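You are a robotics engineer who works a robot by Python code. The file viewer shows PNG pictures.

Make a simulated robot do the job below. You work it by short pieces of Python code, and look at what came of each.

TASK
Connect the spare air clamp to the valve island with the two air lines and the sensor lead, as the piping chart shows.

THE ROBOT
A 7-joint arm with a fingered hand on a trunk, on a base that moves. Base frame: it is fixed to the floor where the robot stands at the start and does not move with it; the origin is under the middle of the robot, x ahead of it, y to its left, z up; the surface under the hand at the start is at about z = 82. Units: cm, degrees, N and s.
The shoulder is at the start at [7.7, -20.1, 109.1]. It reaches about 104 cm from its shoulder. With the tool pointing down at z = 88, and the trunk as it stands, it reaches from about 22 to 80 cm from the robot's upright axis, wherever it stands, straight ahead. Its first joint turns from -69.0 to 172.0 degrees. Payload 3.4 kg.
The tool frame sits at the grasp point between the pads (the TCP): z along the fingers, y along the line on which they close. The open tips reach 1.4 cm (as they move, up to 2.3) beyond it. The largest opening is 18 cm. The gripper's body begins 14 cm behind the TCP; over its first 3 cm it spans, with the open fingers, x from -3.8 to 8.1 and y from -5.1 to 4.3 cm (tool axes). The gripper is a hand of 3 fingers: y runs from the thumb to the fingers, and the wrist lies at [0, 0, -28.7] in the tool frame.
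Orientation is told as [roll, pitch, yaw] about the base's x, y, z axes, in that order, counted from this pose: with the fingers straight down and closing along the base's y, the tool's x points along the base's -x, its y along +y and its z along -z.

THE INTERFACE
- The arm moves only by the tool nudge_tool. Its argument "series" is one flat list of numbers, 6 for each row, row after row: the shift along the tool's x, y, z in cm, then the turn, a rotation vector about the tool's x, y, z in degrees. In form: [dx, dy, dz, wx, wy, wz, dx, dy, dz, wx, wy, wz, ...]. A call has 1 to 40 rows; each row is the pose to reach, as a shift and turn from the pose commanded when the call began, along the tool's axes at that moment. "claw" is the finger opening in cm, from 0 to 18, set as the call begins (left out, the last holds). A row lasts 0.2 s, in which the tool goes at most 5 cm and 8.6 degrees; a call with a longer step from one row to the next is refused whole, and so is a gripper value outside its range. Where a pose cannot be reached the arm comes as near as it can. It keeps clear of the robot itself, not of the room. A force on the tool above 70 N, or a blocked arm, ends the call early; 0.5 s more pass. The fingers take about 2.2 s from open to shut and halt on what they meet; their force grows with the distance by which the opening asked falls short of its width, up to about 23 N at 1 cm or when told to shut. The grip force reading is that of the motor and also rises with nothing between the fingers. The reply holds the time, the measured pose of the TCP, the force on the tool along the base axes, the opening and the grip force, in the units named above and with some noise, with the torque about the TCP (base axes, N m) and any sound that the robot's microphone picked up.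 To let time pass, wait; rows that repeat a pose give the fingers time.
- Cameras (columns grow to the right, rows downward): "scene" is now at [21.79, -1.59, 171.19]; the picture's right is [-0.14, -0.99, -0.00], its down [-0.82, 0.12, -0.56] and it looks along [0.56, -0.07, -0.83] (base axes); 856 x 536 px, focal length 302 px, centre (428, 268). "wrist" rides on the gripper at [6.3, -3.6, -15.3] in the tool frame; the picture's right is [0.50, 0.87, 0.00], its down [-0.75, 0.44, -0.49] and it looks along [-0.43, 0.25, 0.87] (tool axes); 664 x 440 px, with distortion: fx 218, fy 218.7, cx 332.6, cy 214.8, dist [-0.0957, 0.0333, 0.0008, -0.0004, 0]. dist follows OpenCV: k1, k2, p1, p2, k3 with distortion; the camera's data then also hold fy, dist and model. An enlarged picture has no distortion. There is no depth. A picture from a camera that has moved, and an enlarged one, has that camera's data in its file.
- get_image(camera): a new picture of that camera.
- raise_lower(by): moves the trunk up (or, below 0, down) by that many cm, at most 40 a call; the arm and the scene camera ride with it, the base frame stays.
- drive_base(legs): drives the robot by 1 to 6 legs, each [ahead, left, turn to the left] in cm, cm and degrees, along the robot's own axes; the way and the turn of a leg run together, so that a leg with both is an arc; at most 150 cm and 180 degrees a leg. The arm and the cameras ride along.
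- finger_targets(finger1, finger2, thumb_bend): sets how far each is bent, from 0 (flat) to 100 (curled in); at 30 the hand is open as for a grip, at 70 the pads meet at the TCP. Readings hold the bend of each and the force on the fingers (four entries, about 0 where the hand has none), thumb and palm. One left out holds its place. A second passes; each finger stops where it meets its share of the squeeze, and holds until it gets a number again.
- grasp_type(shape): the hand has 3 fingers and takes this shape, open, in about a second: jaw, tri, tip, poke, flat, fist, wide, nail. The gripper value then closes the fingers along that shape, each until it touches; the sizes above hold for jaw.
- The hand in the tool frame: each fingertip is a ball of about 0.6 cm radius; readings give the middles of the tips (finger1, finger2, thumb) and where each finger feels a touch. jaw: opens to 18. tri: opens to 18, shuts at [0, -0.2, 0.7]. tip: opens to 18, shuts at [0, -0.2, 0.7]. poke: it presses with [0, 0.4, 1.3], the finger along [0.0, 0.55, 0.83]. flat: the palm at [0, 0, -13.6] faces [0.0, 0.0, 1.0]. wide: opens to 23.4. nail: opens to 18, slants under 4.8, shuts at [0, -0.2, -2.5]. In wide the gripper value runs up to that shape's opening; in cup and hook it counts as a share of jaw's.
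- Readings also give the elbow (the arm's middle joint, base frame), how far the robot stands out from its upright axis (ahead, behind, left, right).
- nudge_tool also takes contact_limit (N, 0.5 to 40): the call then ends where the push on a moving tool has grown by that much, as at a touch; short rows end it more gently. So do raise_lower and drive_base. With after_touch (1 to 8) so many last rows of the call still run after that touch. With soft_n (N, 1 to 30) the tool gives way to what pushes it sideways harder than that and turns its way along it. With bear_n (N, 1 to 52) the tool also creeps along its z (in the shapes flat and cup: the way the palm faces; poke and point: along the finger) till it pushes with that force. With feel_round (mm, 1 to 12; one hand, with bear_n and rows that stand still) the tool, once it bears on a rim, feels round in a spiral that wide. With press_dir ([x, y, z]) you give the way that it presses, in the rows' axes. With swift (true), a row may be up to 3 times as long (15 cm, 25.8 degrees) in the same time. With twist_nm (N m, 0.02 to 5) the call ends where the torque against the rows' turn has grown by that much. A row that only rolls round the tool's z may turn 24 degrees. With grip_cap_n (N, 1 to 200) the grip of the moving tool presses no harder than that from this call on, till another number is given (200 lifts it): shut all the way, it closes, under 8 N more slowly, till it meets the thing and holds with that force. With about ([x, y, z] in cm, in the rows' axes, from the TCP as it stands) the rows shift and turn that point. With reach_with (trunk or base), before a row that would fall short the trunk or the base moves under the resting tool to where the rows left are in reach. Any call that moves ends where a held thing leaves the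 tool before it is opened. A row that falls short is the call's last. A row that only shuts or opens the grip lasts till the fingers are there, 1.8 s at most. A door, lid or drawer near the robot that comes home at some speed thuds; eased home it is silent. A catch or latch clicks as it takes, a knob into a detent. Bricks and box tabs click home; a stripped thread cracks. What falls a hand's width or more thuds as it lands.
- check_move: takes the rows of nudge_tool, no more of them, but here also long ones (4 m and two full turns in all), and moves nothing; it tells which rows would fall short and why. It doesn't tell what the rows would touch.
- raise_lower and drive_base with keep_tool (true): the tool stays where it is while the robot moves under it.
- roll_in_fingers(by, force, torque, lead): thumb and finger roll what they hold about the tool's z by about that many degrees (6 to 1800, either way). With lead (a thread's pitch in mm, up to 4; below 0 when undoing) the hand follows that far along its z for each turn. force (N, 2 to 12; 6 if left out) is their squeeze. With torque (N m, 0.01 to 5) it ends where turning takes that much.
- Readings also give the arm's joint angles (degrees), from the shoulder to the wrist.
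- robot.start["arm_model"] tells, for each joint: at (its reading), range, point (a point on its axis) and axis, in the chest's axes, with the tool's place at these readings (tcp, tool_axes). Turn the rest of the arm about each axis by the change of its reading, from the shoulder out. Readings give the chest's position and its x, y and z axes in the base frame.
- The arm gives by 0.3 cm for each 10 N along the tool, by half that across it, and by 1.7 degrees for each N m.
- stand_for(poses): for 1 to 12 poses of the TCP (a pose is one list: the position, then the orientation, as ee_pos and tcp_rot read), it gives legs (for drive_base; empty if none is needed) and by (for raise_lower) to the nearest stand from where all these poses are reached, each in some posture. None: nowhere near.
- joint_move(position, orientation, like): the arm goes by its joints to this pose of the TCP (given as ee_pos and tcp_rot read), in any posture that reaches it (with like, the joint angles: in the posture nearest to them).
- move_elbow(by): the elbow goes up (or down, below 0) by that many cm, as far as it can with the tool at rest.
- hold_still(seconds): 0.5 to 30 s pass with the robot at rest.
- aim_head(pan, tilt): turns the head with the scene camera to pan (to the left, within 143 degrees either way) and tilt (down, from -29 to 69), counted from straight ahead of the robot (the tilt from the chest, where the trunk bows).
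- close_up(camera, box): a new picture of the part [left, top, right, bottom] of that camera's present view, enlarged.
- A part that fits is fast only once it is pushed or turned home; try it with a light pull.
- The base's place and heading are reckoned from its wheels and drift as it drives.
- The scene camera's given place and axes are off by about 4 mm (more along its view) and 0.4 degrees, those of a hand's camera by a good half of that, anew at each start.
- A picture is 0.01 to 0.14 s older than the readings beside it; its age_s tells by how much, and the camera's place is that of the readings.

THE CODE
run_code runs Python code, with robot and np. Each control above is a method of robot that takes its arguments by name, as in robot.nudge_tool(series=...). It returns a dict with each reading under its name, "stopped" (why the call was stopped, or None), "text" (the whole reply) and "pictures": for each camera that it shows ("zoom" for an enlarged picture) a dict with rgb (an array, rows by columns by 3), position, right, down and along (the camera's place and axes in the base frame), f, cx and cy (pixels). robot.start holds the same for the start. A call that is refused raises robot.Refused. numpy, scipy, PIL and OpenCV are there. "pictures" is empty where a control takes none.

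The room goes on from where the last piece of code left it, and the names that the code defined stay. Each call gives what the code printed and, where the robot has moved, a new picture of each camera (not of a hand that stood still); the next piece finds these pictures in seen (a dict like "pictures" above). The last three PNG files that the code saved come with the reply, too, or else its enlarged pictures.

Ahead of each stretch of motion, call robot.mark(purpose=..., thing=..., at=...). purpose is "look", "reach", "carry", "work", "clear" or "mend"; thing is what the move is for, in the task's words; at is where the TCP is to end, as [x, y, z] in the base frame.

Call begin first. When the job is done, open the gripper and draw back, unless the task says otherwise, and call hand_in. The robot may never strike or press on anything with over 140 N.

Request:
begin()

```text
The code runs in /workdir/runs/start0.
time_s: 0.0
ee_pos: [44.71, -8.19, 113.69]
tcp_rot: [0.1, 0.1, -0.1]
ft_force: [0.3, 0.9, 0.8]
ft_torque: [0.0, 0.01, -0.01]
opening: 17.98
gripper_force: 0.0
shape: jaw
bend: [30.0, 30.0, 30.0]
finger forces: [0.0, 0.1, 0.1, 0.1, 0.1, 0.0]
fingertips: [[8.32, 4.83, 0.71], [-8.27, 4.8, 0.73], [0.04, -9.53, 0.72]]
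joint angles: [130.4, 33.4, -77.5, 93.9, -61.2, 115.1, 159.8]
elbow: [36.8, -38.72, 126.04]
trunk travel left (down, up): [-20.0, 34.2]
robot x, y, heading: [-0.17, -0.03, -0.2]
stands out: [56.0, 25.5, 23.5, 46.9]
chest position: [6.16, -0.33, 109.47]
chest axes: [[0.9808, 0.0007, -0.1949], [0.0, 1.0, 0.0035], [0.1949, -0.0034, 0.9808]]
head pan, tilt: [-7.9, 55.6]
at 0 s; pictures: scene, wrist
```

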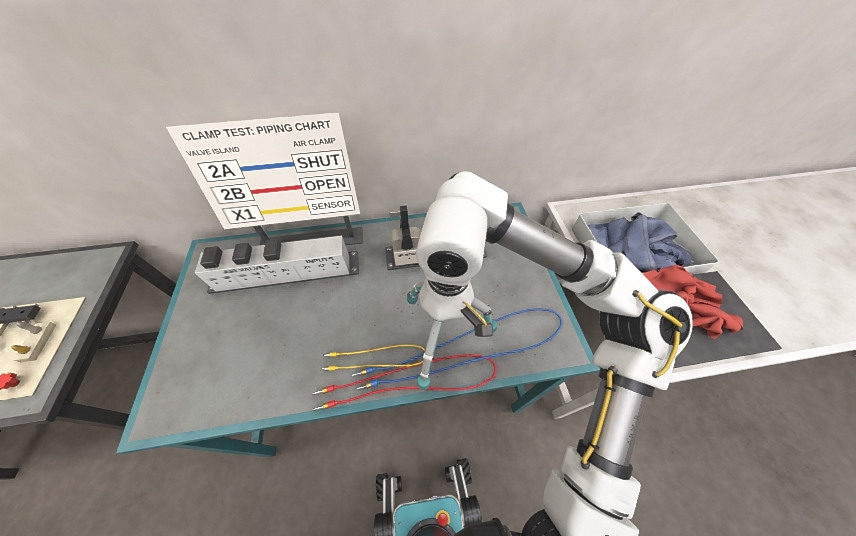

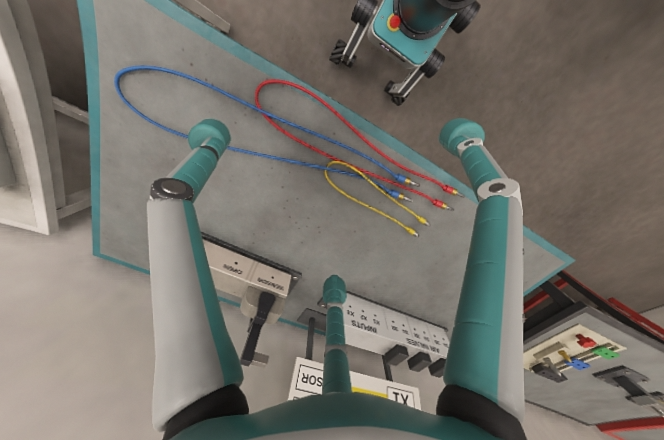

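```python
print(robot.start.keys())
for k,v in robot.start['pictures'].items():
    print(k, {a:(b if a!='rgb' else b.shape) for a,b in v.items()})
print(robot.start['arm_model'])
from PIL import Image
r=robot.close_up(camera='scene', box=[160,100,380,240]); Image.fromarray(r['pictures']['zoom']['rgb']).save('a.png')
r=robot.close_up(camera='scene', box=[190,210,370,310]); Image.fromarray(r['pictures']['zoom']['rgb']).save('b.png')
r=robot.close_up(camera='scene', box=[300,330,440,420]); Image.fromarray(r['pictures']['zoom']['rgb']).save('c.png')
print({a:(b if a!='rgb' else b.shape) for a,b in r['pictures']['zoom'].items()})
print(r['text'])
```

```text
dict_keys(['stopped', 'text', 'time_s', 'ee_pos', 'tcp_rot', 'ft_force', 'ft_torque', 'opening', 'gripper_force', 'shape', 'bend', 'finger forces', 'fingertips', 'joint angles', 'elbow', 'trunk travel left (down, up)', 'robot x, y, heading', 'stands out', 'chest position', 'chest axes', 'head pan, tilt', 'pictures', 'arm_model'])
scene {'position': array([ 21.79,  -1.59, 171.19]), 'right': array([-0.1376, -0.9905, -0.0029]), 'down': array([-0.8195,  0.1155, -0.5613]), 'along': array([ 0.5563, -0.0748, -0.8276]), 'f': 302.4, 'cx': 428.0, 'cy': 268.0, 'age_s': 0.045, 'rgb': (536, 856, 3)}
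wrist {'position': array([ 38.41, -11.89, 128.86]), 'right': array([-0.4997,  0.8662,  0.0014]), 'down': array([0.7541, 0.4342, 0.4927]), 'along': array([ 0.4262,  0.2473, -0.8702]), 'f': 218.0, 'cx': 332.6, 'cy': 214.8, 'fy': 218.7, 'dist': array([-0.0957,  0.0333,  0.0008, -0.0004,  0.    ]), 'model': 'radial', 'age_s': 0.03, 'rgb': (440, 664, 3)}
{'at': [130.38, 33.38, -77.5, 93.88, -61.24, 115.12, 159.76], 'range': [[-66.0, 170.0], [-23.0, 147.0], [-147.0, 147.0], [2.0, 144.0], [-164.0, 164.0], [-115.0, 115.0], [-172.0, 172.0]], 'point': [[1.55, -12.22, 0.04], [1.54, -19.71, 0.07], [8.86, -26.05, 6.36], [26.78, -38.21, 22.7], [31.41, -30.1, 29.93], [30.72, -7.23, 40.11], [31.81, -7.26, 34.72]], 'axis': [[-0.0007, -1.0, 0.0034], [0.6509, -0.0031, -0.7591], [0.6335, -0.5487, 0.5455], [-0.726, -0.1779, 0.6642], [0.224, 0.8521, 0.4731], [-0.9193, 0.3459, -0.1878], [0.1979, -0.0061, -0.9802]], 'slides': [False, False, False, False, False, False, False], 'tcp': [36.41, -7.4, 11.96], 'tool_axes': [[-0.9802, 0.0, -0.1979], [0.0012, 1.0, -0.0059], [0.1979, -0.0061, -0.9802]]}
{'position': array([ 21.79,  -1.59, 171.19]), 'right': array([-0.1376, -0.9905, -0.0029]), 'down': array([-0.8195,  0.1155, -0.5613]), 'along': array([ 0.5563, -0.0748, -0.8276]), 'f': 1801.0, 'cx': 773.4, 'cy': -369.2, 'age_s': 0.045, 'rgb': (536, 856, 3)}
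5.96 times; it has an f, cx and cy of its own
at 0 s; pictures: a.png, b.png, c.png
```

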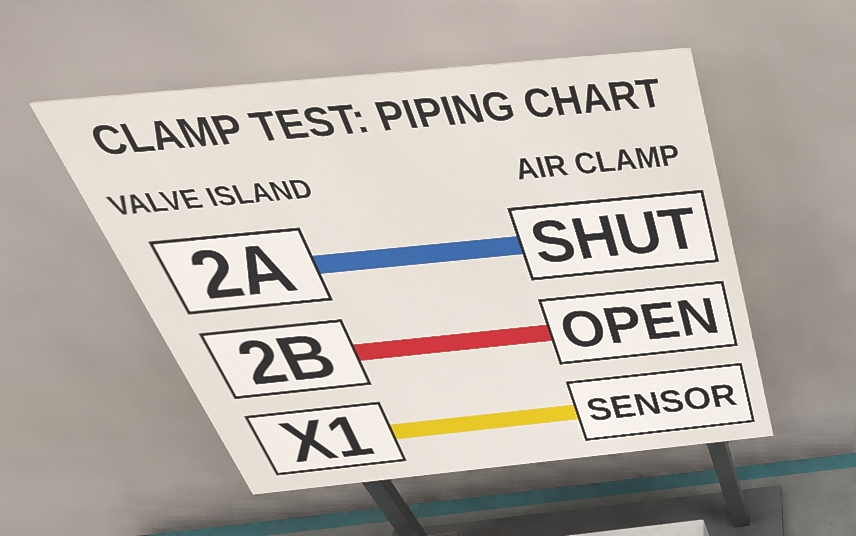

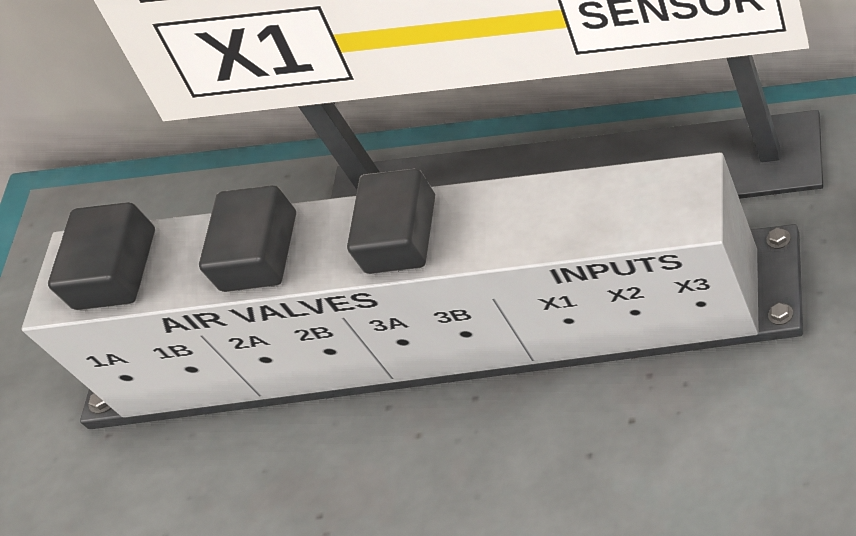

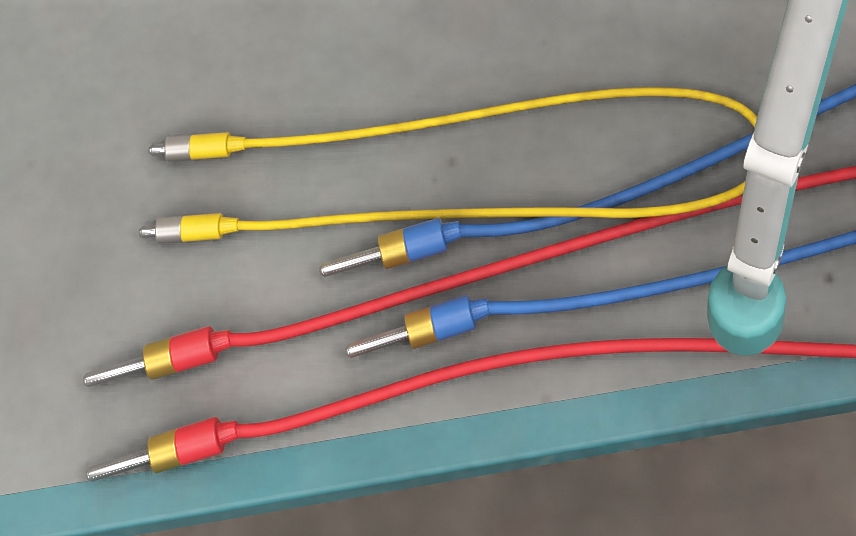

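```python
import cv2, pickle
def zoom(cam, box, name=None):
    r=robot.close_up(camera=cam, box=box); p=r['pictures']['zoom']
    if name: Image.fromarray(p['rgb']).save(name)
    return p
Z={}
Z['w_clamp']=zoom('wrist',[190,220,330,380],'a.png')
Z['w_isl']=zoom('wrist',[330,280,460,390],'b.png')
Z['w_plug']=zoom('wrist',[360,150,480,250],'c.png')
for k in Z: print(k,{a:(b if a!='rgb' else b.shape) for a,b in Z[k].items()})
```

```text
w_clamp {'position': array([ 38.41, -11.89, 128.86]), 'right': array([-0.4997,  0.8662,  0.0014]), 'down': array([0.7541, 0.4342, 0.4927]), 'along': array([ 0.4262,  0.2473, -0.8702]), 'f': 563.2, 'cx': 531.9, 'cy': -13.4, 'age_s': 0.03, 'rgb': (441, 664, 3)}
w_isl {'position': array([ 38.41, -11.89, 128.86]), 'right': array([-0.4997,  0.8662,  0.0014]), 'down': array([0.7541, 0.4342, 0.4927]), 'along': array([ 0.4262,  0.2473, -0.8702]), 'f': 793.8, 'cx': 88.6, 'cy': -238.6, 'age_s': 0.03, 'rgb': (441, 664, 3)}
w_plug {'position': array([ 38.41, -11.89, 128.86]), 'right': array([-0.4997,  0.8662,  0.0014]), 'down': array([0.7541, 0.4342, 0.4927]), 'along': array([ 0.4262,  0.2473, -0.8702]), 'f': 920.1, 'cx': -52.3, 'cy': 286.5, 'age_s': 0.03, 'rgb': (441, 664, 3)}
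at 0 s; pictures: a.png, b.png, c.png
```

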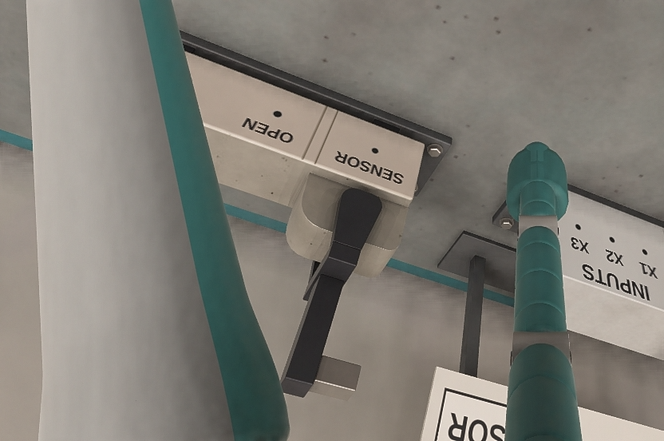

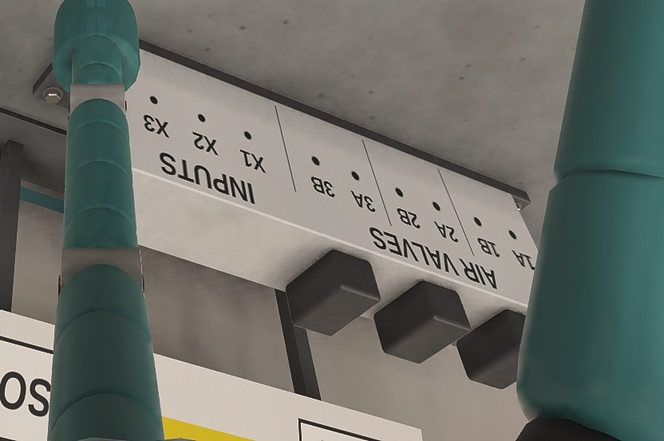

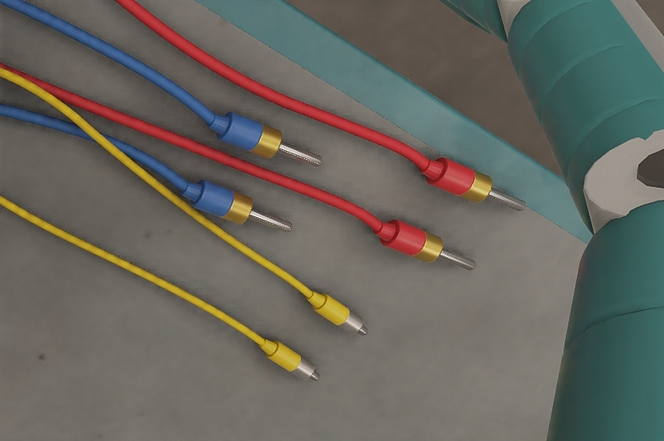

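```python
Z['s_clamp']=zoom('scene',[360,195,460,285],'a.png')
Z['s_loops']=zoom('scene',[400,290,600,410],'b.png')
Z['w_loops']=zoom('wrist',[100,40,400,240],'c.png')
Z['s_isl']=zoom('scene',[190,210,370,310])
Z['s_plug']=zoom('scene',[300,330,440,420])
```

```text
at 0 s; pictures: a.png, b.png, c.png
```

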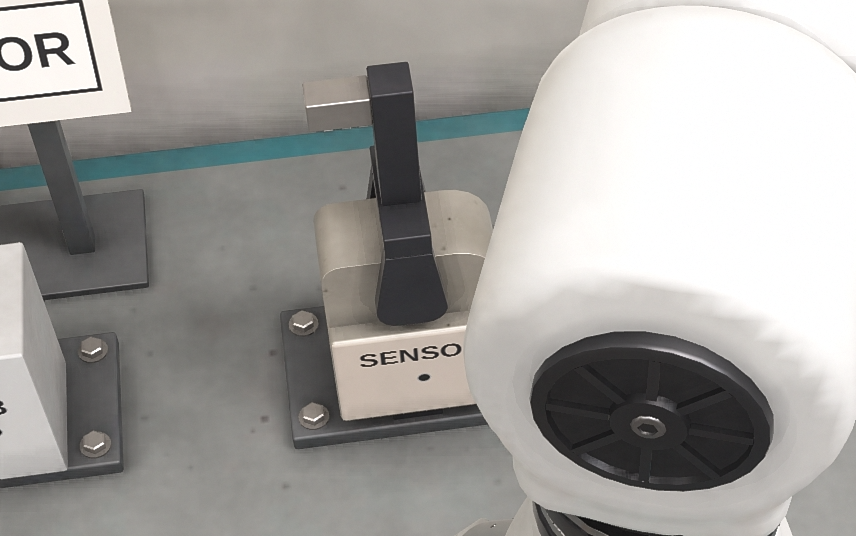

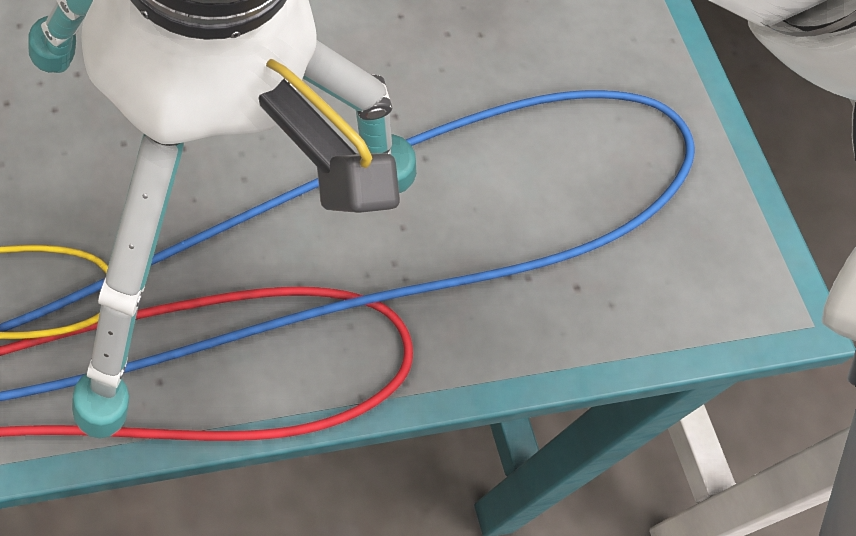

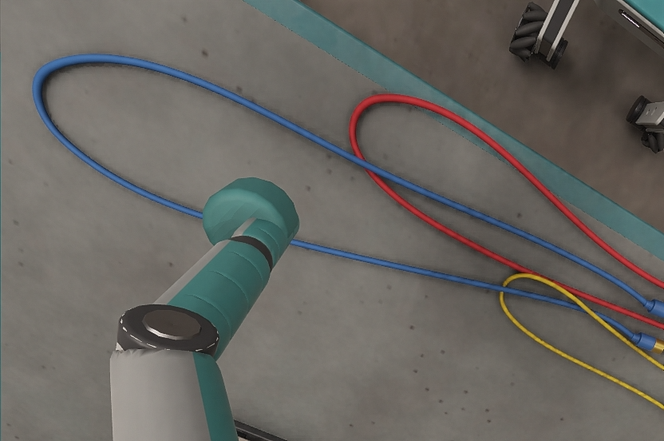

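```python
from scipy.spatial.transform import Rotation as Rot
np.set_printoptions(precision=2, suppress=True, linewidth=160)
def ray(p,u,v):
    if 'dist' in p and p['dist'] is not None:
        K=np.array([[p['f'],0,p['cx']],[0,p['fy'],p['cy']],[0,0,1]])
        xy=cv2.undistortPoints(np.array([[[u,v]]],float),K,np.array(p['dist']))[0,0]
    else: xy=[(u-p['cx'])/p['f'],(v-p['cy'])/p['f']]
    d=np.array(p['along'])+xy[0]*np.array(p['right'])+xy[1]*np.array(p['down'])
    return np.array(p['position'],float), d/np.linalg.norm(d)
def onz(p,u,v,z):
    o,d=ray(p,u,v); return o+d*(z-o[2])/d[2]
def tri(*obs):
    A=np.zeros((3,3));b=np.zeros(3);rs=[ray(*o) for o in obs]
    for o,d in rs:
        M=np.eye(3)-np.outer(d,d);A+=M;b+=M@o
    x=np.linalg.solve(A,b)
    return x,[round(float(np.linalg.norm(np.cross(x-o,d))),2) for o,d in rs]
def proj(p,X):
    v=np.array(X,float)-p['position']; z=v@p['along']; x=v@p['right']/z; y=v@p['down']/z
    if 'dist' in p:
        k1,k2,p1,p2,k3=p['dist']; r2=x*x+y*y; s=1+k1*r2+k2*r2*r2
        x,y=x*s+2*p1*x*y+p2*(r2+2*x*x), y*s+p1*(r2+2*y*y)+2*p2*x*y
        return np.array([p['cx']+p['f']*x,p['cy']+p['fy']*y])
    return np.array([p['cx']+p['f']*x,p['cy']+p['f']*y])
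S,W=Z['s_isl'],Z['w_isl']
for n,a,b in [('1A',(125.5,378),(512.5,234.5)),('1B',(191.5,369.5),(477.5,221.5)),('2A',(265,360),(436.5,206)),('2B',(329.5,351.5),(399,192)),('3A',(402.5,342.5),(355,176)),('3B',(465.5,334),(315.5,160.5)),('X1',(568.5,321),(247.5,135)),('X2',(635,312.5),(201.5,118)),('X3',(700.5,304),(153.5,100))]:
    print(n,*tri((S,*a),(W,*b)))
print('SENSOR',*tri((Z['s_clamp'],424,377),(Z['w_clamp'],375,150.5)))
print('clamp top left',*tri((Z['s_clamp'],329,328),(Z['w_clamp'],410,203)))
print('clamp bot left',*tri((Z['s_clamp'],341,419),(Z['w_clamp'],424,143)))
print('plate corner',*tri((Z['s_clamp'],293,441),(Z['w_clamp'],452,141)))
S,W=Z['s_plug'],Z['w_plug']
for n,a,b in [('y1 tip',(150,150),(319,378)),('y1 back',(229,145),(272,349)),('y2 tip',(140,233),(367,333)),('y2 back',(221,226),(320,302)),('b1 tip',(321,271),(291,228)),('b1back',(443,234),(200,194)),('b2 tip',(347,352),(321,162)),('b2back',(471,312),(227,127)),('r1 tip',(85,381),(475,266)),('r1back',(214,343),(394,234)),('r2 tip',(88,476),(525,207)),('r2back',(220,435),(442,172))]:
    print(n,*tri((S,*a),(W,*b)), onz(S,*a,83),onz(W,*b,83))
S=robot.start['pictures']['scene']
for uv in [(117,452),(603,369),(521,202),(192,240)]: print(onz(S,*uv,82))
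```

```text
1A [83.83 61.16 85.34] [0.47, 0.47]
1B [83.84 56.67 85.41] [0.46, 0.46]
2A [83.93 51.7  85.4 ] [0.45, 0.45]
2B [84.02 47.3  85.4 ] [0.44, 0.44]
3A [84.03 42.22 85.49] [0.46, 0.46]
3B [84.16 37.9  85.41] [0.42, 0.42]
X1 [84.24 30.67 85.44] [0.43, 0.43]
X2 [84.23 25.93 85.55] [0.42, 0.42]
X3 [84.35 21.27 85.51] [0.43, 0.43]
SENSOR [84.35 -3.77 85.96] [0.43, 0.43]
clamp top left [86.1   1.48 89.22] [0.28, 0.28]
clamp bot left [85.4   1.48 81.29] [0.45, 0.45]
plate corner [85.51  4.71 79.28] [0.35, 0.35]
y1 tip [56.05 26.31 79.79] [0.25, 0.25] [54.6 25.3 83. ] [55.15 23.88 83.  ]
y1 back [55.88 22.35 79.56] [0.28, 0.28] [54.31 21.43 83.  ] [54.93 20.03 83.  ]
y2 tip [51.88 26.6  79.78] [0.27, 0.27] [50.54 25.55 83.  ] [51.26 24.16 83.  ]
y2 back [51.69 22.63 79.6 ] [0.25, 0.25] [50.34 21.69 83.  ] [51.01 20.33 83.  ]
b1 tip [48.67 17.61 79.77] [0.19, 0.19] [47.53 16.89 83.  ] [48.17 15.74 83.  ]
b1back [49.6  11.55 79.89] [0.18, 0.18] [48.47 11.06 83.  ] [49.05 10.12 83.  ]
b2 tip [44.63 16.38 79.71] [0.16, 0.16] [43.65 15.68 83.  ] [44.36 14.56 83.  ]
b2back [45.62 10.34 79.88] [0.17, 0.17] [44.65  9.88 83.  ] [45.31  8.99 83.  ]
r1 tip [45.02 28.74 80.  ] [0.22, 0.22] [44.04 27.68 83.  ] [44.82 26.35 83.  ]
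r1back [45.75 22.52 80.66] [0.22, 0.22] [44.91 21.83 83.  ] [45.6  20.94 83.  ]
r2 tip [40.74 28.28 80.09] [0.23, 0.23] [39.92 27.24 83.  ] [40.8  25.99 83.  ]
r2back [41.53 22.1  80.68] [0.2, 0.2] [40.83 21.42 83.  ] [41.56 20.56 83.  ]
[37.02 75.97 82.  ]
[ 39.59 -55.05  82.  ]
[109.32 -52.71  82.  ]
[107.08  77.7   82.  ]
at 0 s; pictures: none, as the robot has not moved
```

```python
def Rtool(rot):
    return Rot.from_euler('xyz',rot,degrees=True).as_matrix()@np.diag([-1.,1,-1])
def rot_of(R):
    return Rot.from_matrix(R@np.diag([-1.,1,-1])).as_euler('xyz',degrees=True)
st=robot.start
R0=Rtool(st['tcp_rot']); p0=np.array(st['ee_pos'])
def mark_pts(p,pts,name,col=(255,0,0)):
    im=p['rgb'].copy()
    for X in pts:
        u=proj(p,X); cv2.drawMarker(im,(int(round(u[0])),int(round(u[1]))),col,cv2.MARKER_CROSS,12,1)
    Image.fromarray(im).save(name)
tips=[p0+R0@np.array(t) for t in st['fingertips']]
Z['s_hand']=zoom('scene',[380,270,540,400]); mark_pts(Z['s_hand'],tips,'a.png')
a=zoom('wrist',[160,100,270,210]);b=zoom('wrist',[420,100,530,210]);c=zoom('wrist',[280,260,390,340])
ims=[]
for p in (a,b,c):
    im=p['rgb'].copy()
    for X in tips:
        u=proj(p,X); cv2.drawMarker(im,(int(round(u[0])),int(round(u[1]))),(255,0,0),cv2.MARKER_CROSS,12,1)
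    ims.append(im); print(p['f'],im.shape)
Image.fromarray(np.hstack(ims[:2])).save('b.png');Image.fromarray(ims[2]).save('c.png')
```

```text
816.9 (441, 664, 3)
811.6 (441, 664, 3)
1145.6 (441, 664, 3)
at 0 s; pictures: a.png, b.png, c.png
```

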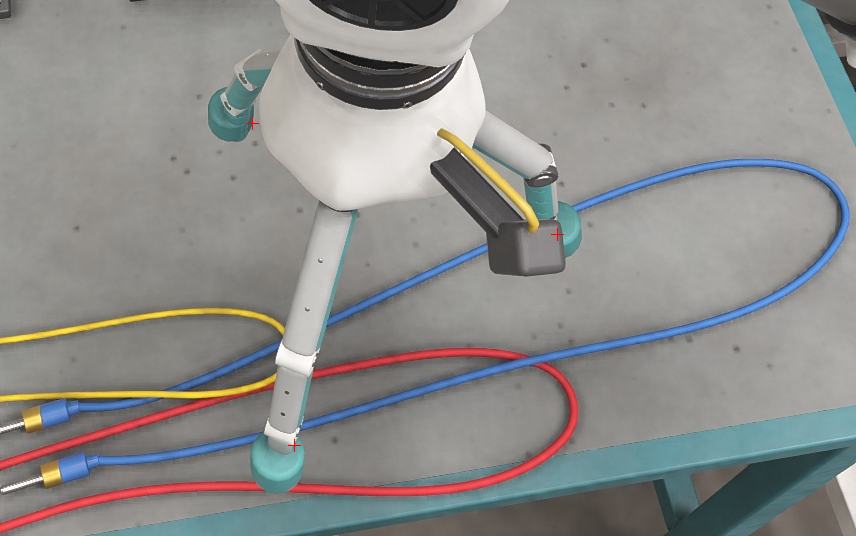

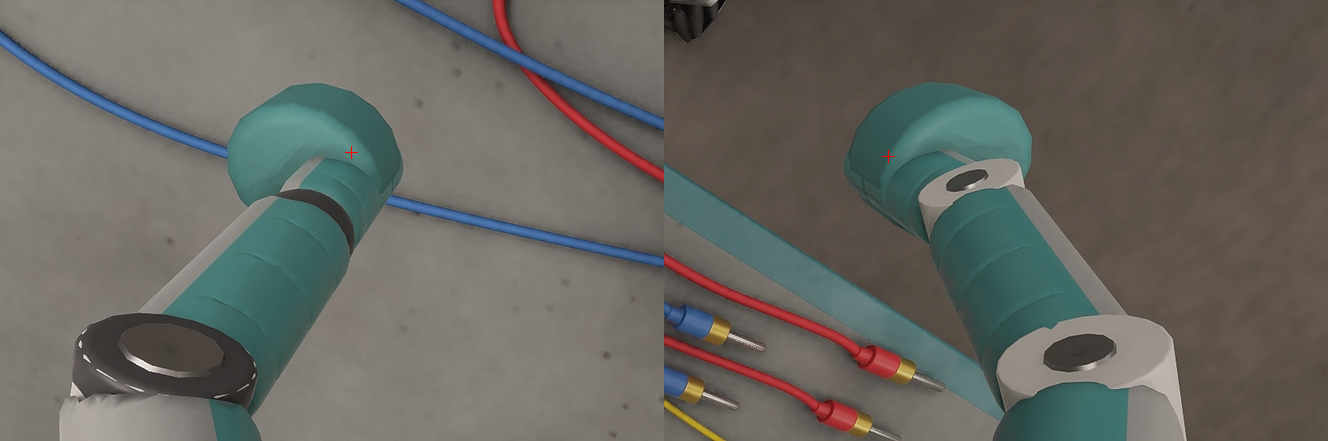

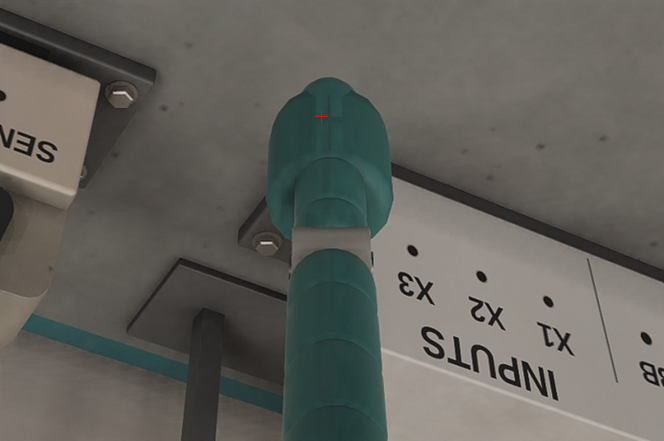

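```python
S=robot.start['pictures']['scene']
for n,uv in [('left foot',(275,456)),('left foot2',(190,447)),('right foot',(513,412)),('wheelL',(385,477)),('wheelR',(463,462))]: print(n,onz(S,*uv,0))
poses=[[53,22,82,0,0,85],[50,22,82,0,0,85],[48,12,82,0,0,100],[41,23,82,0,0,100],[44,11,82,0,0,100],
       [80,50,87,0,0,0],[80,29,87,0,0,0],[80,-4,87,0,0,0],[80,-21,87,0,0,0],[80,50,87,0,-30,0],[80,-21,87,0,-30,0]]
r=robot.stand_for(poses=poses); print(r['text'])
r=robot.stand_for(poses=poses[:5]+poses[-2:]); print(r['text'])
am=robot.start['arm_model']
AX=np.array(am['axis']);PT=np.array(am['point']);Q0=np.array(am['at']);RG=np.array(am['range'])
print(np.array(am['tool_axes']))
def fk(q,cp,cR):
    R=np.eye(3);t=np.zeros(3);pts=[]
    for i in range(7):
        Ri=Rot.from_rotvec(AX[i]/np.linalg.norm(AX[i])*np.radians(q[i]-Q0[i])).as_matrix()
        pts.append(cp+cR@(R@PT[i]+t))
        t=t+R@(PT[i]-Ri@PT[i]);R=R@Ri
    return cp+cR@(R@np.array(am['tcp'])+t), cR@R@np.array(am['tool_axes']).T, pts
cp=np.array(st['chest position']);cR=np.array(st['chest axes']).T
print(fk(Q0,cp,cR))
```

```text
left foot [38.75 70.98  0.  ]
left foot2 [ 48.34 112.75   0.  ]
right foot [ 41.69 -48.18   0.  ]
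wheelL [23.13 18.96  0.  ]
wheelR [ 23.9  -18.21   0.  ]
legs: [[22.5, 22.5, 0.0], [0.0, 0.0, 15.0]]
by: 20.0
legs: [[15.0, 22.5, 0.0]]
by: 0.0
[[-0.98  0.   -0.2 ]
 [ 0.    1.   -0.01]
 [ 0.2  -0.01 -0.98]]
(array([ 44.2 ,  -7.75, 114.08]), array([[-1.,  0.,  0.],
       [-0.,  1., -0.],
       [-0., -0., -1.]]), [array([  7.69, -12.55, 109.16]), array([  7.68, -20.04, 109.17]), array([ 16.09, -26.4 , 113.89]), array([ 36.85, -38.6 , 126.38]), array([ 42.8 , -30.51, 132.6 ]), array([ 44.11,  -7.67, 142.8 ]), array([ 44.13,  -7.69, 137.3 ])])
at 0 s; pictures: scene, wrist
```

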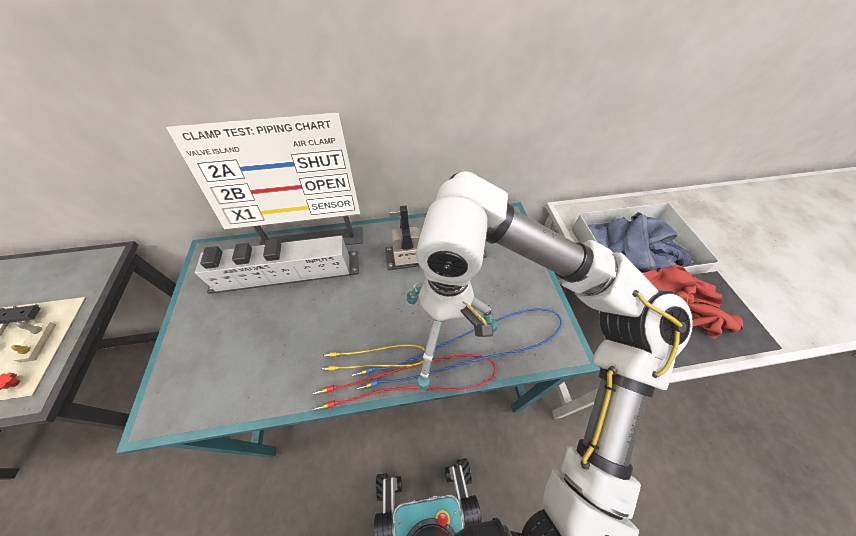

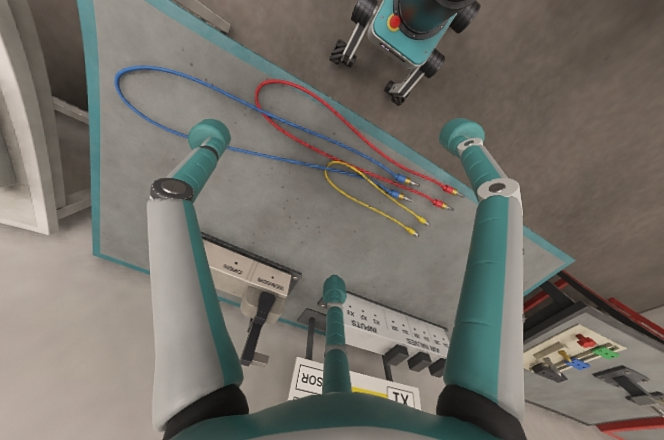

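```python
Wp=robot.start['pictures']['wrist']
def to_tool_ray(p,u,v,pos,R):
    o,d=ray(p,u,v); return R.T@(o-pos),R.T@d
def on_finger_plane(p,u,v,ang,off,pos,R):
    o,d=to_tool_ray(p,u,v,pos,R)
    e=np.array([np.cos(np.radians(ang)),np.sin(np.radians(ang)),0]);n=np.array([-e[1],e[0],0])
    if n@o<0:n=-n
    X=o+d*((off-n@o)/(n@d)); return np.array([X@e,X[2]])
for n,uv in [('knuckle',(498,189)),('distal joint',(469,143))]:
    print(n,on_finger_plane(Wp,*uv,30,0.8,p0,R0))
for n,uv in [('link base',(480,415)),('link mid',(485,300)),('cap',(462,133))]:
    print(n,on_finger_plane(Wp,*uv,30,0.0,p0,R0))
from scipy.optimize import least_squares
def ik(pos,R,cp,cR,q0):
    def f(q):
        p,Rq,pts=fk(q,cp,cR)
        mid=RG.mean(1);half=(RG[:,1]-RG[:,0])/2
        return np.r_[(p-pos),Rot.from_matrix(Rq@R.T).as_rotvec()*50,0.15*((q-mid)/half)**4,0.001*(q-q0),0.05*max(0,105-pts[3][2])]
    s=least_squares(f,np.clip(q0,RG[:,0]+.1,RG[:,1]-.1),bounds=(RG[:,0],RG[:,1]),max_nfev=60)
    p,Rq,pts=fk(s.x,cp,cR)
    return s.x,np.linalg.norm(p-pos)+np.linalg.norm(Rot.from_matrix(Rq@R.T).as_rotvec())*50,pts[3]
import time
t=time.time()
tests=[[53,22,82,0,0,85],[41,23,82,0,0,100],[44,11,82,0,0,100],[79,50,87,0,0,0],[79,-21,87,0,0,0],[79,50,87,0,-25,0],[79,-21,87,0,-25,0]]
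for b in [(12,33,0),(12,33,15),(15,35,15)]:
    print('stand',b)
    for T in tests:
        q,e,el=ik(np.array(T[:3],float),Rtool(T[3:]),cp+np.array(b),cR,Q0)
        print(T,np.round(q),round(e,2),el)
print(time.time()-t)
```

```text
knuckle [ 7.42 -8.09]
distal joint [ 8.9  -3.49]
link base [  3.45 -13.56]
link mid [  4.86 -11.32]
cap [10.26  0.13]
stand (12, 33, 0)
[53, 22, 82, 0, 0, 85] [111.  47. -99. 124. -85.  85.  81.] 0.0 [ 47.77 -13.2  113.44]
[41, 23, 82, 0, 0, 100] [111.  44. -97. 143. -86.  84.  88.] 0.0 [ 49.08 -11.6  114.05]
[44, 11, 82, 0, 0, 100] [109.  74. -95. 141. -87.  90.  57.] 0.0 [ 33.44 -23.09 110.73]
[79, 50, 87, 0, 0, 0] [ 110.   -9. -100.   38.  -75.   90.  136.] 0.0 [ 56.82  22.04 114.68]
[79, -21, 87, 0, 0, 0] [ 112.   56. -101.   44.  -85.   93.   78.] 0.0 [ 43.61 -17.08 113.27]
[79, 50, 87, 0, -25, 0] [ 110.    1.  -92.   72. -105.   83.  162.] 0.0 [ 57.81  15.5  114.8 ]
[79, -21, 87, 0, -25, 0] [103.  77. -87.  76. -90.  70.  89.] 0.0 [ 31.44 -23.82 109.76]
stand (12, 33, 15)
[53, 22, 82, 0, 0, 85] [  93.   46. -103.  120. -104.   77.   82.] 0.0 [ 48.46 -12.35 119.37]
[41, 23, 82, 0, 0, 100] [  93.   42. -108.  138. -112.   79.   88.] 0.0 [ 49.73 -10.7  118.79]
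[44, 11, 82, 0, 0, 100] [  87.   71. -101.  136. -111.   77.   59.] 0.0 [ 34.83 -22.3  119.86]
[79, 50, 87, 0, 0, 0] [ 96.  -9. -97.  36. -89.  82. 136.] 0.0 [ 56.96  22.31 120.34]
[79, -21, 87, 0, 0, 0] [ 94.  55. -94.  43. -86.  81.  78.] 0.0 [ 43.96 -16.92 121.13]
[79, 50, 87, 0, -25, 0] [  90.    1.  -88.   71. -125.   80.  162.] 0.0 [ 57.57  15.68 117.16]
[79, -21, 87, 0, -25, 0] [ 87.  75. -89.  74. -89.  52.  88.] 0.0 [ 32.17 -23.45 121.04]
stand (15, 35, 15)
[53, 22, 82, 0, 0, 85] [  92.   50. -103.  126. -106.   78.   83.] 0.0 [ 49.41 -12.49 119.27]
[41, 23, 82, 0, 0, 100] [  92.   46. -110.  143. -115.   80.   91.] 0.0 [ 51.23 -10.39 118.34]
[44, 11, 82, 0, 0, 100] [  84.   77. -100.  140. -113.   76.   56.] 0.0 [ 33.69 -21.85 120.28]
[79, 50, 87, 0, 0, 0] [ 97.  -2. -98.  51. -88.  81. 144.] 0.0 [ 60.88  19.71 121.02]
[79, -21, 87, 0, 0, 0] [ 94.  61. -94.  49. -86.  80.  78.] 0.0 [ 43.98 -17.14 121.39]
[79, 50, 87, 0, -25, 0] [  87.    5.  -85.   80. -128.   85.  165.] 0.0 [ 60.29  14.87 115.36]
[79, -21, 87, 0, -25, 0] [ 86.  80. -90.  77. -87.  51.  86.] 0.0 [ 32.26 -22.37 121.67]
5.300117492675781
at 0 s; pictures: none, as the robot has not moved
```

```python
LOG=[]
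def show(r,keys=('stopped','time_s','ee_pos','tcp_rot','ft_force','ft_torque','opening','gripper_force','bend','finger forces','fingertips','joint angles','elbow')):
    for k in keys:
        if k in r: print(k,':',r[k])
# keep more start views for calibration
Z['s_all0']=robot.start['pictures']['scene'];Z['w_all0']=robot.start['pictures']['wrist']
robot.mark(purpose='reach',thing='sensor lead',at=[55.7,25.8,113.7])
r=robot.drive_base(legs=[[11,34,0]])
print(r['text']); last=r
```

```text
time_s: 2.9
ee_pos: [55.5, 24.97, 113.72]
tcp_rot: [0.1, 0.1, -0.3]
ft_force: [-1.6, -0.6, 0.1]
ft_torque: [-0.01, 0.02, -0.01]
opening: 17.98
gripper_force: 0.1
shape: jaw
bend: [30.0, 30.0, 30.0]
finger forces: [0.0, 0.0, 0.1, 0.0, 0.0, 0.0]
fingertips: [[8.32, 4.83, 0.71], [-8.27, 4.8, 0.73], [0.04, -9.53, 0.72]]
joint angles: [130.3, 33.4, -77.5, 93.9, -61.2, 115.1, 159.8]
elbow: [47.46, -5.41, 126.04]
trunk travel left (down, up): [-20.0, 34.2]
robot x, y, heading: [10.93, 33.39, -0.4]
stands out: [56.0, 27.3, 26.4, 46.9]
chest position: [17.1, 33.12, 109.39]
chest axes: [[0.9808, -0.0054, -0.1949], [0.0062, 1.0, 0.0034], [0.1949, -0.0046, 0.9808]]
head pan, tilt: [-7.9, 55.6]
at 3 s; pictures: scene, wrist
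```

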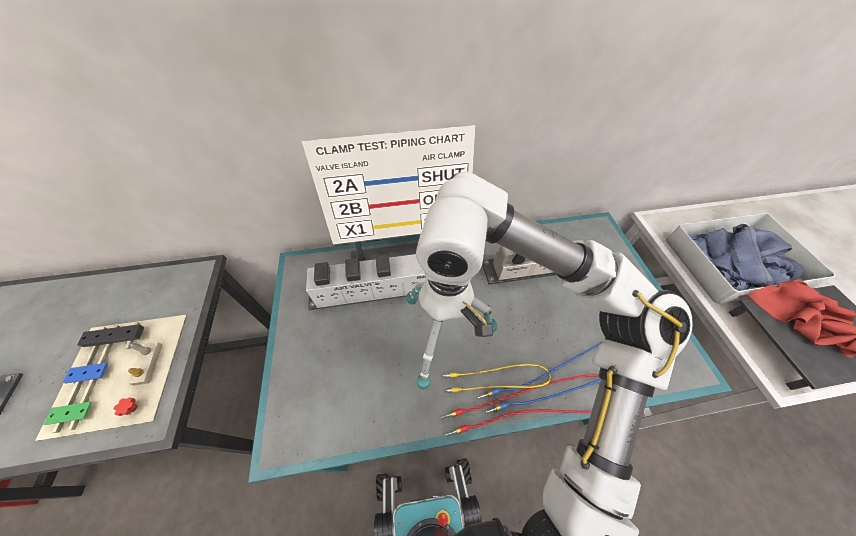

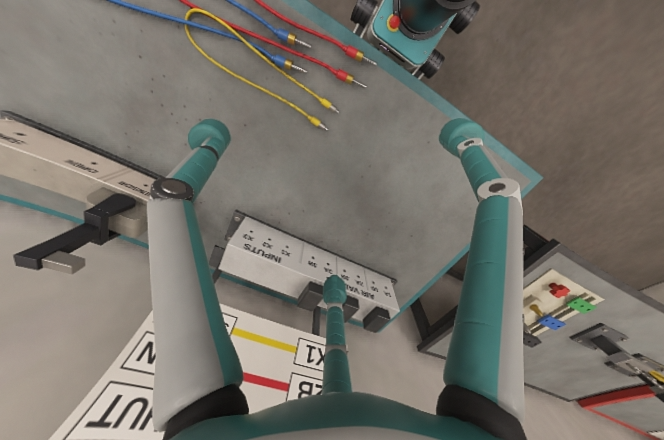

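```python
st1=r
Z['s_all1']=seen['scene'];Z['w_all1']=seen['wrist']
Z['s1_isl']=zoom('scene',[295,240,435,330],'a.png')
Z['s1_plug']=zoom('scene',[425,355,565,445],'b.png')
Z['s1_clamp']=zoom('scene',[470,215,610,305],'c.png')
```

```text
at 3 s; pictures: a.png, b.png, c.png
```

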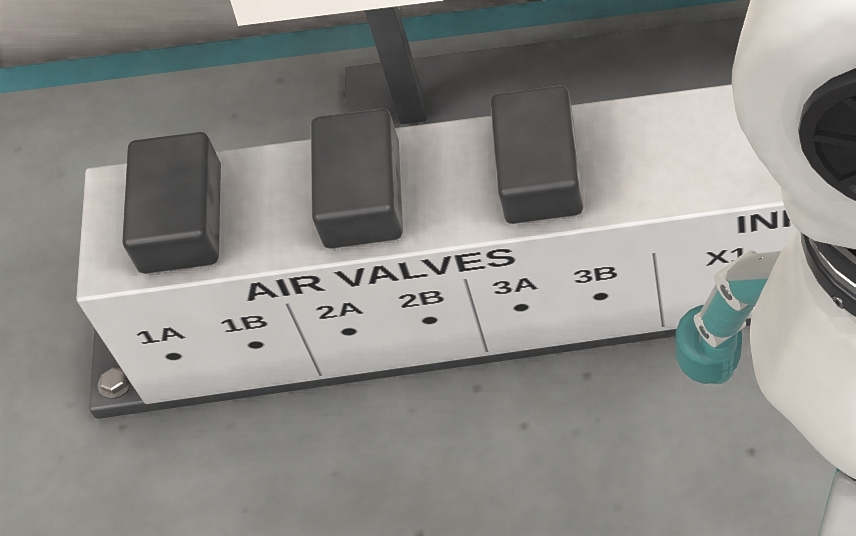

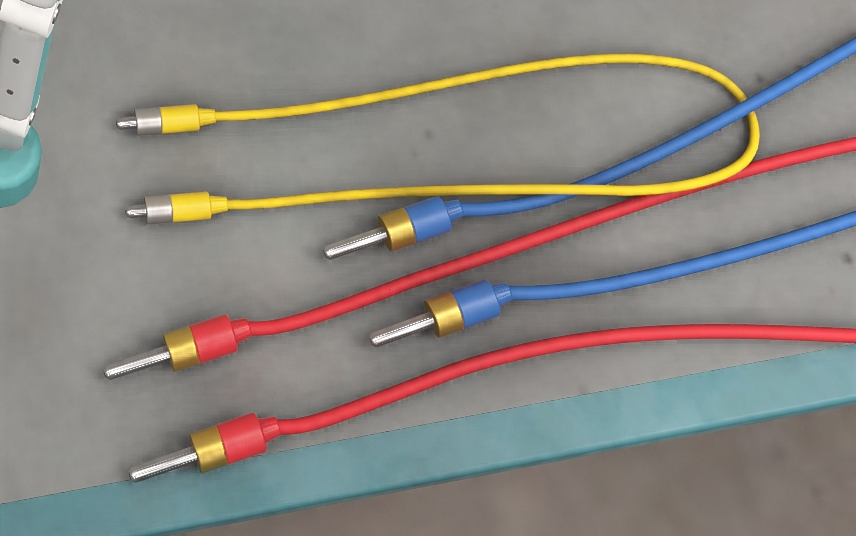

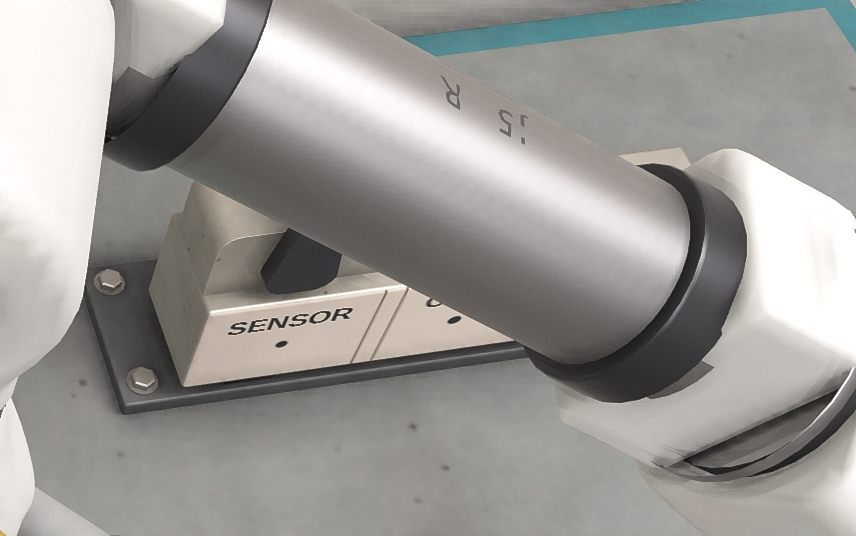

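```python
Z['w1_isl']=zoom('wrist',[215,200,405,335],'a.png')
Z['w1_plug']=zoom('wrist',[255,20,395,140],'b.png')
Z['w1_clamp']=zoom('wrist',[0,105,170,280],'c.png')
```

```text
at 3 s; pictures: a.png, b.png, c.png
```

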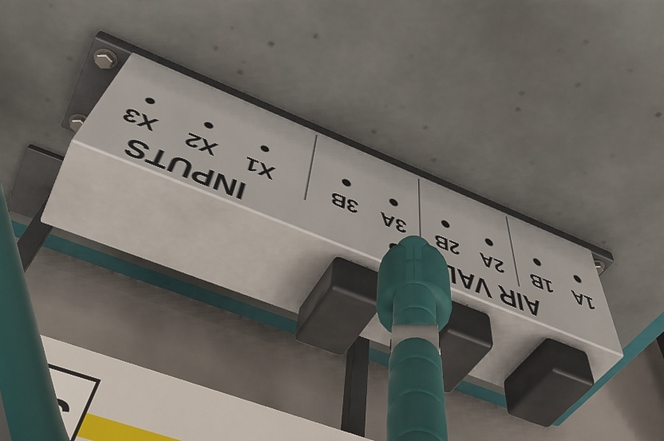

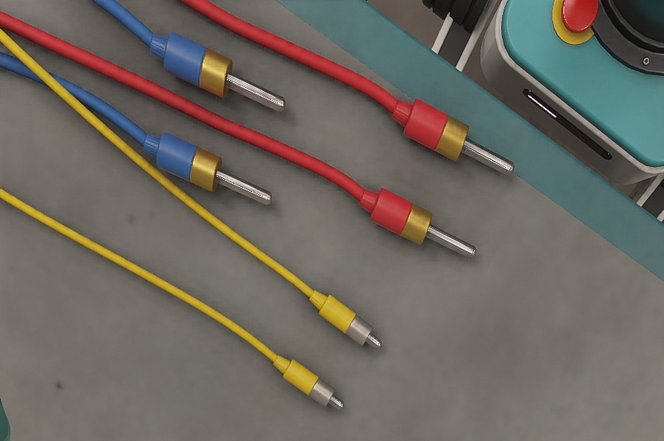

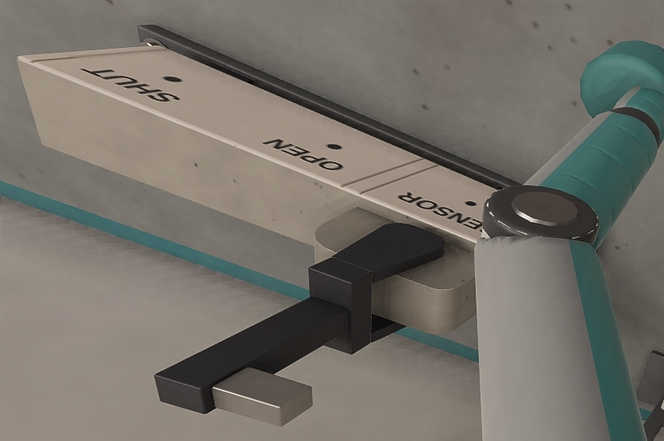

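```python
Z['w1_cross']=zoom('wrist',[170,0,270,66],'a.png')
Z['w1_y']=zoom('wrist',[265,75,375,148],'b.png')
p=Z['s1_plug']; Image.fromarray(p['rgb'][40:260,520:856]).resize((1008,660),Image.LANCZOS).save('c.png')
print(Z['w1_y']['f'])
```

```text
1222.5
at 3 s; pictures: a.png, b.png, c.png
```

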